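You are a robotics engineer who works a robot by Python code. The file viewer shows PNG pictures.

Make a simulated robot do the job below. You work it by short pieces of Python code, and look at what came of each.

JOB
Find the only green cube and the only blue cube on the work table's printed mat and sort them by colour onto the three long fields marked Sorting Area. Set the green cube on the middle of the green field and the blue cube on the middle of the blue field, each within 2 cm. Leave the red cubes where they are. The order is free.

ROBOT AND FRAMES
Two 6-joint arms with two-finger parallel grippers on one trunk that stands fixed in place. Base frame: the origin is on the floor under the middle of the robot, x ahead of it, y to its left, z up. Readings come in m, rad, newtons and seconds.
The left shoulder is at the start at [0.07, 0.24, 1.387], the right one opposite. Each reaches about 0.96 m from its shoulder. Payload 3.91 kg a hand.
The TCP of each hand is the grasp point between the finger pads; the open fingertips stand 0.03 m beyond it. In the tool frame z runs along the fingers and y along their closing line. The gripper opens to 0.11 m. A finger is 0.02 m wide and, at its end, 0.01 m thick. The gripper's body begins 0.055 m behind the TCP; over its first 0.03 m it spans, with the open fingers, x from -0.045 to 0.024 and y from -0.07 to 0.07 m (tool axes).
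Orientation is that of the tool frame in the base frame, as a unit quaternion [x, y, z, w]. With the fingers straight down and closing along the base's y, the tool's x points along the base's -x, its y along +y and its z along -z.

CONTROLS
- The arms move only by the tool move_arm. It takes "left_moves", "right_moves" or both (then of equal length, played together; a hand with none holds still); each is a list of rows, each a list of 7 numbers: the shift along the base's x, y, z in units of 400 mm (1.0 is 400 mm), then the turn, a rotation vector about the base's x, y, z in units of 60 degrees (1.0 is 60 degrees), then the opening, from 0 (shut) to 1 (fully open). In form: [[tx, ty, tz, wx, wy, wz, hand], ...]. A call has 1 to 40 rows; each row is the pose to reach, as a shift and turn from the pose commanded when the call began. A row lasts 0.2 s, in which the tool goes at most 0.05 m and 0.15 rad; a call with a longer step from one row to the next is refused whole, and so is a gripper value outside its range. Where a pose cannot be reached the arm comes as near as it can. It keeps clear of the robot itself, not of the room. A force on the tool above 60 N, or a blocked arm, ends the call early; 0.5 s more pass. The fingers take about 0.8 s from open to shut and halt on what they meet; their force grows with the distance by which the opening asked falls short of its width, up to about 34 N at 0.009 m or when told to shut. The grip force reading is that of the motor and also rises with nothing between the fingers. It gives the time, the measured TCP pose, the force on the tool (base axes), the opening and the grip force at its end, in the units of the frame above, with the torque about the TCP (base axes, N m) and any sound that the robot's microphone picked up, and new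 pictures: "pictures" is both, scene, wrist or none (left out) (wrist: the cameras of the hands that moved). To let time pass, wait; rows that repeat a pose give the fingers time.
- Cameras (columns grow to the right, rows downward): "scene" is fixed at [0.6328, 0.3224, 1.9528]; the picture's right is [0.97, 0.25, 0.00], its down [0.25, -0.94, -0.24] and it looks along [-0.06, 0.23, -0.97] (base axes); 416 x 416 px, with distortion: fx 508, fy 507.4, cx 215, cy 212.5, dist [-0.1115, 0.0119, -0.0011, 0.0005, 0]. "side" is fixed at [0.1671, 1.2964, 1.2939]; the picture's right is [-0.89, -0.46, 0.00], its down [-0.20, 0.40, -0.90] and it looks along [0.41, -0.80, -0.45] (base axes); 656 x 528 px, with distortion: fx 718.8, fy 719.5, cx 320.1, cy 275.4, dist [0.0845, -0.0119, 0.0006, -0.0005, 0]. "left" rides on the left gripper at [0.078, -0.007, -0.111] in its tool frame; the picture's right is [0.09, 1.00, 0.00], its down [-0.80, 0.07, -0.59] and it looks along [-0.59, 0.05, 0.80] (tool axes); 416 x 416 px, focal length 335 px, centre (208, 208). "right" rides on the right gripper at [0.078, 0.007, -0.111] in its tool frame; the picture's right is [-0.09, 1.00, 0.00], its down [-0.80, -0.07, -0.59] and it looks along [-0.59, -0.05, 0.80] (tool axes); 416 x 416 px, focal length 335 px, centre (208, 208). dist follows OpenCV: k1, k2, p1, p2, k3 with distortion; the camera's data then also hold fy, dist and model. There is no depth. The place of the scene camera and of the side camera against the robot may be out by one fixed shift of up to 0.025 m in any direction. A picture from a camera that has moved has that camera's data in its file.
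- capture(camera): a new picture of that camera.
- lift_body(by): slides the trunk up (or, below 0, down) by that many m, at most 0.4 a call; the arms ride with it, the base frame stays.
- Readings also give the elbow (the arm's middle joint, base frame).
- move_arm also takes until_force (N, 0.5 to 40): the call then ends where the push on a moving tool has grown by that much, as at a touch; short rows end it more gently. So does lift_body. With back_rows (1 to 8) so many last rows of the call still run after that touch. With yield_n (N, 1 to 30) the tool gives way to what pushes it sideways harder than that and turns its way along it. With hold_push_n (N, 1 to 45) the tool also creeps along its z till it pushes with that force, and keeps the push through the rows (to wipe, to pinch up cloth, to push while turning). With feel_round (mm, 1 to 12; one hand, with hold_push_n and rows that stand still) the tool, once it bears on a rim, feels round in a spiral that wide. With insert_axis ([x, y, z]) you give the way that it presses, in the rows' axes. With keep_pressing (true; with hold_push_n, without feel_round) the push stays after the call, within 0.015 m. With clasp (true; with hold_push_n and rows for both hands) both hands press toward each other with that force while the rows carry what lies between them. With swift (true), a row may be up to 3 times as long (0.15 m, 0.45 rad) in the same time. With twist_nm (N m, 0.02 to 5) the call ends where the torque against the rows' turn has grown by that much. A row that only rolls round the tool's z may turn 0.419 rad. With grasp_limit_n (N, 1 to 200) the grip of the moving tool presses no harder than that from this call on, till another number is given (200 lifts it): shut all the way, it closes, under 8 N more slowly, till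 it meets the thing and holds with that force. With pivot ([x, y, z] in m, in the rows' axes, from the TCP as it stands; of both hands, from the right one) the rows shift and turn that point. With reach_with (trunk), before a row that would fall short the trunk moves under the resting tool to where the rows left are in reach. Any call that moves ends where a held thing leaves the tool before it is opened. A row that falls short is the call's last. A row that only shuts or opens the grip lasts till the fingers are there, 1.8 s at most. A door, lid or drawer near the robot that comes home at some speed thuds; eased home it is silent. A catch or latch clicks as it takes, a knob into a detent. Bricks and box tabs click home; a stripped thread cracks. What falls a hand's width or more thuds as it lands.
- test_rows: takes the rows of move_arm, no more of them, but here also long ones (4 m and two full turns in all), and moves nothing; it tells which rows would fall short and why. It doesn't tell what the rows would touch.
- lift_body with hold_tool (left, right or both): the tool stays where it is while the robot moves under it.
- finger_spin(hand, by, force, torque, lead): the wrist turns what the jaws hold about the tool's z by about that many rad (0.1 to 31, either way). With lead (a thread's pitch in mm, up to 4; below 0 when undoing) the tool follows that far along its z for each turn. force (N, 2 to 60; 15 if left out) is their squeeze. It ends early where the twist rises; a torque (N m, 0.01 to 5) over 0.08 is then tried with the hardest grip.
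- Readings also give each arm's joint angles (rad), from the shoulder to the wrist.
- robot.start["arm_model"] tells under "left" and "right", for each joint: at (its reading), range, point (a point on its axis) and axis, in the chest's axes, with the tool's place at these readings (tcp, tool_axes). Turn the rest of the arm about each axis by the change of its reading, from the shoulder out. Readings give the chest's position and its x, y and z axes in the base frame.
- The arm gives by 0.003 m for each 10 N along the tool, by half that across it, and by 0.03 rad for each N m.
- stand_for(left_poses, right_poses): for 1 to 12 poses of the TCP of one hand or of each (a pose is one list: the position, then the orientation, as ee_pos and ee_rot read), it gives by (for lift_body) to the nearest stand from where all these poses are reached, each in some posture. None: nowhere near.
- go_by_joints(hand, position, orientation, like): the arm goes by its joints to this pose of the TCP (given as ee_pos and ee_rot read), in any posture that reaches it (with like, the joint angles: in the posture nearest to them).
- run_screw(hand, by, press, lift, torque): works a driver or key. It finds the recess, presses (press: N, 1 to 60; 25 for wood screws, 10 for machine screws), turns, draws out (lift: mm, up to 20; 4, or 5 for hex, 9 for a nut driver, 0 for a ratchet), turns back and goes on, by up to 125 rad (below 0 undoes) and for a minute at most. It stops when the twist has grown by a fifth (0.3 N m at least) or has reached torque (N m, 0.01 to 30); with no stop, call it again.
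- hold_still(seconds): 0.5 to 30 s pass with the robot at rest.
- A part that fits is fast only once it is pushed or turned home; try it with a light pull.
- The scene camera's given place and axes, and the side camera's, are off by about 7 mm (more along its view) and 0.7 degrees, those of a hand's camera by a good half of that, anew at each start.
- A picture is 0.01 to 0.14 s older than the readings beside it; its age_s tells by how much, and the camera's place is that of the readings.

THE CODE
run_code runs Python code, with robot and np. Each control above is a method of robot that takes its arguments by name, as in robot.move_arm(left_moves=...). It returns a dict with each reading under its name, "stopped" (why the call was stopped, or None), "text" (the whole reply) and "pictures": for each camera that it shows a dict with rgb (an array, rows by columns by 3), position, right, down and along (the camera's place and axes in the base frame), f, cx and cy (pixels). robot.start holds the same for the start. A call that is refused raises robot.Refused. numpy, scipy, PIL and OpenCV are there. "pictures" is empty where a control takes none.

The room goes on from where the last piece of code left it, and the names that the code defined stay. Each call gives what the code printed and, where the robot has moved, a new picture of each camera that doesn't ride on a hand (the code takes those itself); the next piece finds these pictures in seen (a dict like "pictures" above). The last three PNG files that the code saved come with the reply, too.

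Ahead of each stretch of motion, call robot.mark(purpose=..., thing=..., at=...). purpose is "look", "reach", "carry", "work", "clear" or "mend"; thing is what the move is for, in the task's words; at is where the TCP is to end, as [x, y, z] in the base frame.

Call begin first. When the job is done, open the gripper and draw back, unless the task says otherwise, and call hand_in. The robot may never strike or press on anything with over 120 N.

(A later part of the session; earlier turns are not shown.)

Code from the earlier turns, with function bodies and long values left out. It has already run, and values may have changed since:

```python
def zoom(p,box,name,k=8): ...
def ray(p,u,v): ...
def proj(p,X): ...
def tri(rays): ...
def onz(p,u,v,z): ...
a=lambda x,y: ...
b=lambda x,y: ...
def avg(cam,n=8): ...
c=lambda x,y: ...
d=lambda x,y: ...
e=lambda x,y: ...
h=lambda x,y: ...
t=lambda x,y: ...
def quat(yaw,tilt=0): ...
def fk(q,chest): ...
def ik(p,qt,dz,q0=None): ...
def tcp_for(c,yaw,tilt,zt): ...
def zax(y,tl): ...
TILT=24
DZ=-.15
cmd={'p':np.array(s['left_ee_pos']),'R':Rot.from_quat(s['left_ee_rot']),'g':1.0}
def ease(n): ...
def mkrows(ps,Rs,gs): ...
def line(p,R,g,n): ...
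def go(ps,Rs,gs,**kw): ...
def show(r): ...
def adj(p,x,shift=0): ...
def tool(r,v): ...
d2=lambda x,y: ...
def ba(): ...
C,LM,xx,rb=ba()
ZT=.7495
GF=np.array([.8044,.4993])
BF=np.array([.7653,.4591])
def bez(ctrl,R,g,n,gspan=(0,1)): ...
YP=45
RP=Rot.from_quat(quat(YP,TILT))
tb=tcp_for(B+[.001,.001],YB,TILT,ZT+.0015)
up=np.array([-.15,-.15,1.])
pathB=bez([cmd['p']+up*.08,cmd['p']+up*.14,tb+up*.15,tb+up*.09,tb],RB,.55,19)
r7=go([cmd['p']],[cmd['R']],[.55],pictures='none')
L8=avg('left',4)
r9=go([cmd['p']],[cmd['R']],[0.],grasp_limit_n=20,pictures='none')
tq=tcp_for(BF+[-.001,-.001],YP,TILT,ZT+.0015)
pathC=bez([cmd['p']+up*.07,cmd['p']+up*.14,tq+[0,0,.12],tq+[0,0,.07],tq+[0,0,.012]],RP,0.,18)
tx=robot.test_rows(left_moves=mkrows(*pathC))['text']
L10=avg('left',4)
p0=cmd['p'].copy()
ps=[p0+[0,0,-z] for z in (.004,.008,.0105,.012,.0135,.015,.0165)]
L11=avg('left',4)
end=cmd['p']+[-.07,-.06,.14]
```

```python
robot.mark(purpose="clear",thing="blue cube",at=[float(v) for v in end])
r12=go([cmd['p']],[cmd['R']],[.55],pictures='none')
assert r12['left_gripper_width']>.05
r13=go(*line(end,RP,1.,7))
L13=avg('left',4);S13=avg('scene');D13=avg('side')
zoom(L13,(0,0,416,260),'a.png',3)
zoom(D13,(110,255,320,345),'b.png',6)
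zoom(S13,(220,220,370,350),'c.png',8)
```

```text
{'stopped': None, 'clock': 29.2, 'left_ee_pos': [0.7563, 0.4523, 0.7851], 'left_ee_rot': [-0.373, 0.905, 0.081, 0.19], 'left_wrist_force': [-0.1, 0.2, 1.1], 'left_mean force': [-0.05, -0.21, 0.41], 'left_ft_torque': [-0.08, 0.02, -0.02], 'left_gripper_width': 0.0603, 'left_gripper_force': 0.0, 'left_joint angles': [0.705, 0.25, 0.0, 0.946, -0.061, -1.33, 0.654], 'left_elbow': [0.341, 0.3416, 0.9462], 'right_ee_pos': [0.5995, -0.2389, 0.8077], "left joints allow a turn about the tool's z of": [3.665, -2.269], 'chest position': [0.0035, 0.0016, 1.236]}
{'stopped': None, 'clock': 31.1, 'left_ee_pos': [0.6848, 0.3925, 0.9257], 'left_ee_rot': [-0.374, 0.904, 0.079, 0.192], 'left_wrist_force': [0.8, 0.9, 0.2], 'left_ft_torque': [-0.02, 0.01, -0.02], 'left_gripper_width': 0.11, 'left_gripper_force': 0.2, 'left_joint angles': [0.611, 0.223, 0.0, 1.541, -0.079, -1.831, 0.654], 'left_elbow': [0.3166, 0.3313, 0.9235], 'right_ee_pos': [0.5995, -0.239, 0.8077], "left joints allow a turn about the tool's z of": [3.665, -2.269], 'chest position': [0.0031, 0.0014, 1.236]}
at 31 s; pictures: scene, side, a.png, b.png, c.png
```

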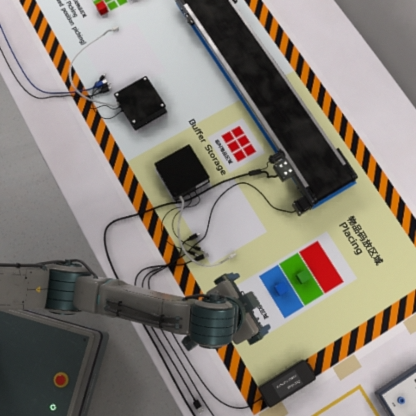

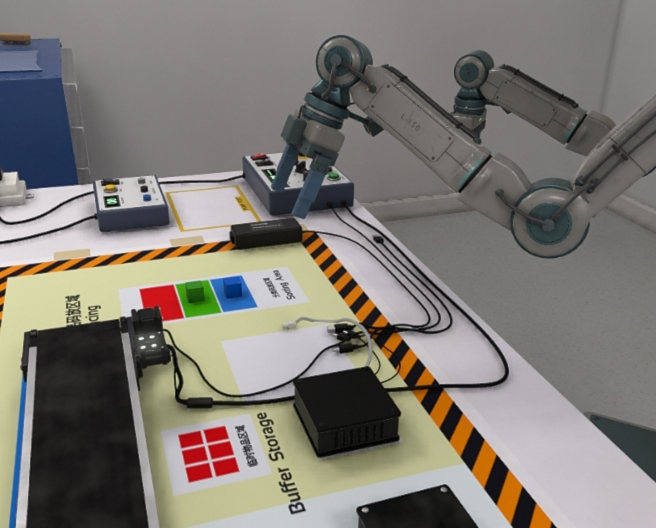

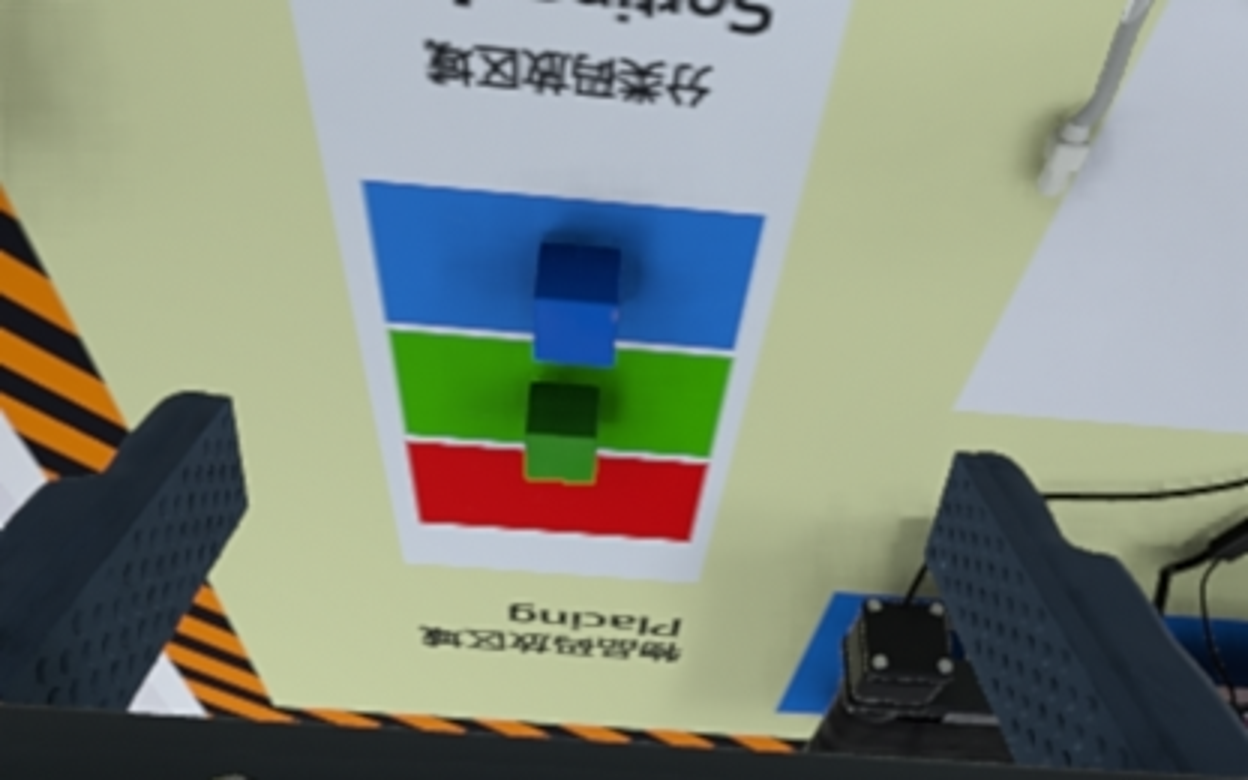

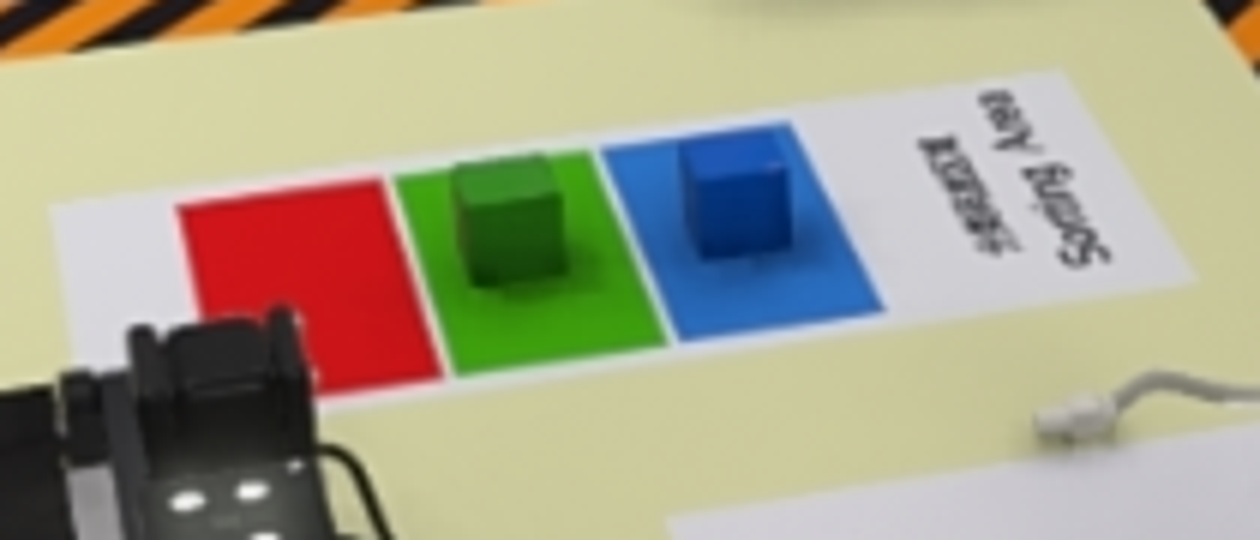

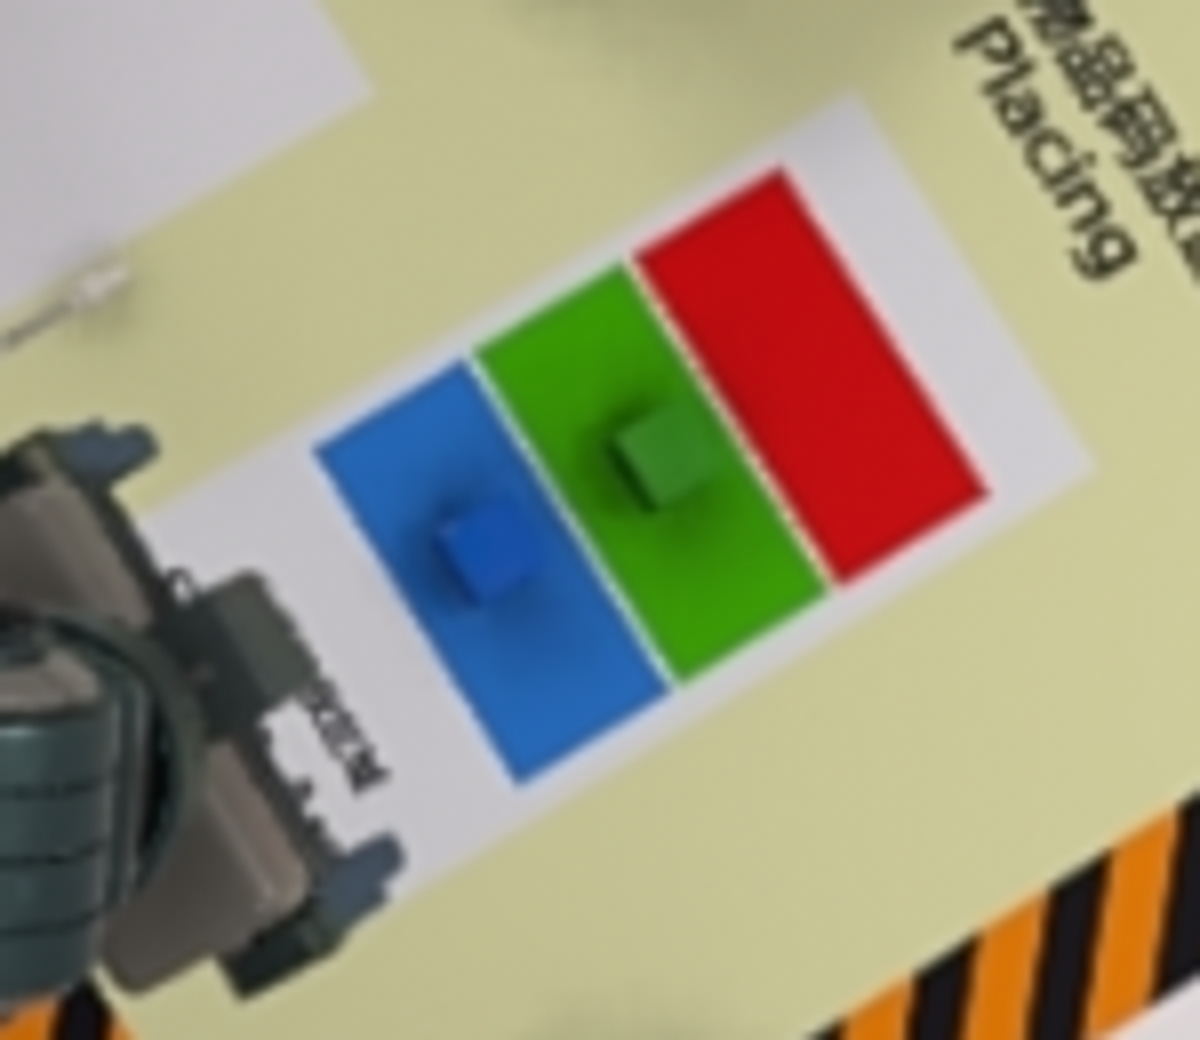

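```python
for n,q,r_,T in (('green',c(667,455),d(507,180),GF),('blue',c(492,547),d(735,153),BF)):
    X,er=tri([ray(C['S'],*q),ray(C['D'],*r_)]);print(n,X,'off mm',1000*np.linalg.norm(X[:2]-T))
```

```text
green [0.8053 0.502  0.7727] off mm 2.807902811931938
blue [0.7618 0.463  0.7736] off mm 5.265859499426338
at 31 s; pictures: none, as the robot has not moved
```

Request:
hand_in()

```text
Handed in.
```

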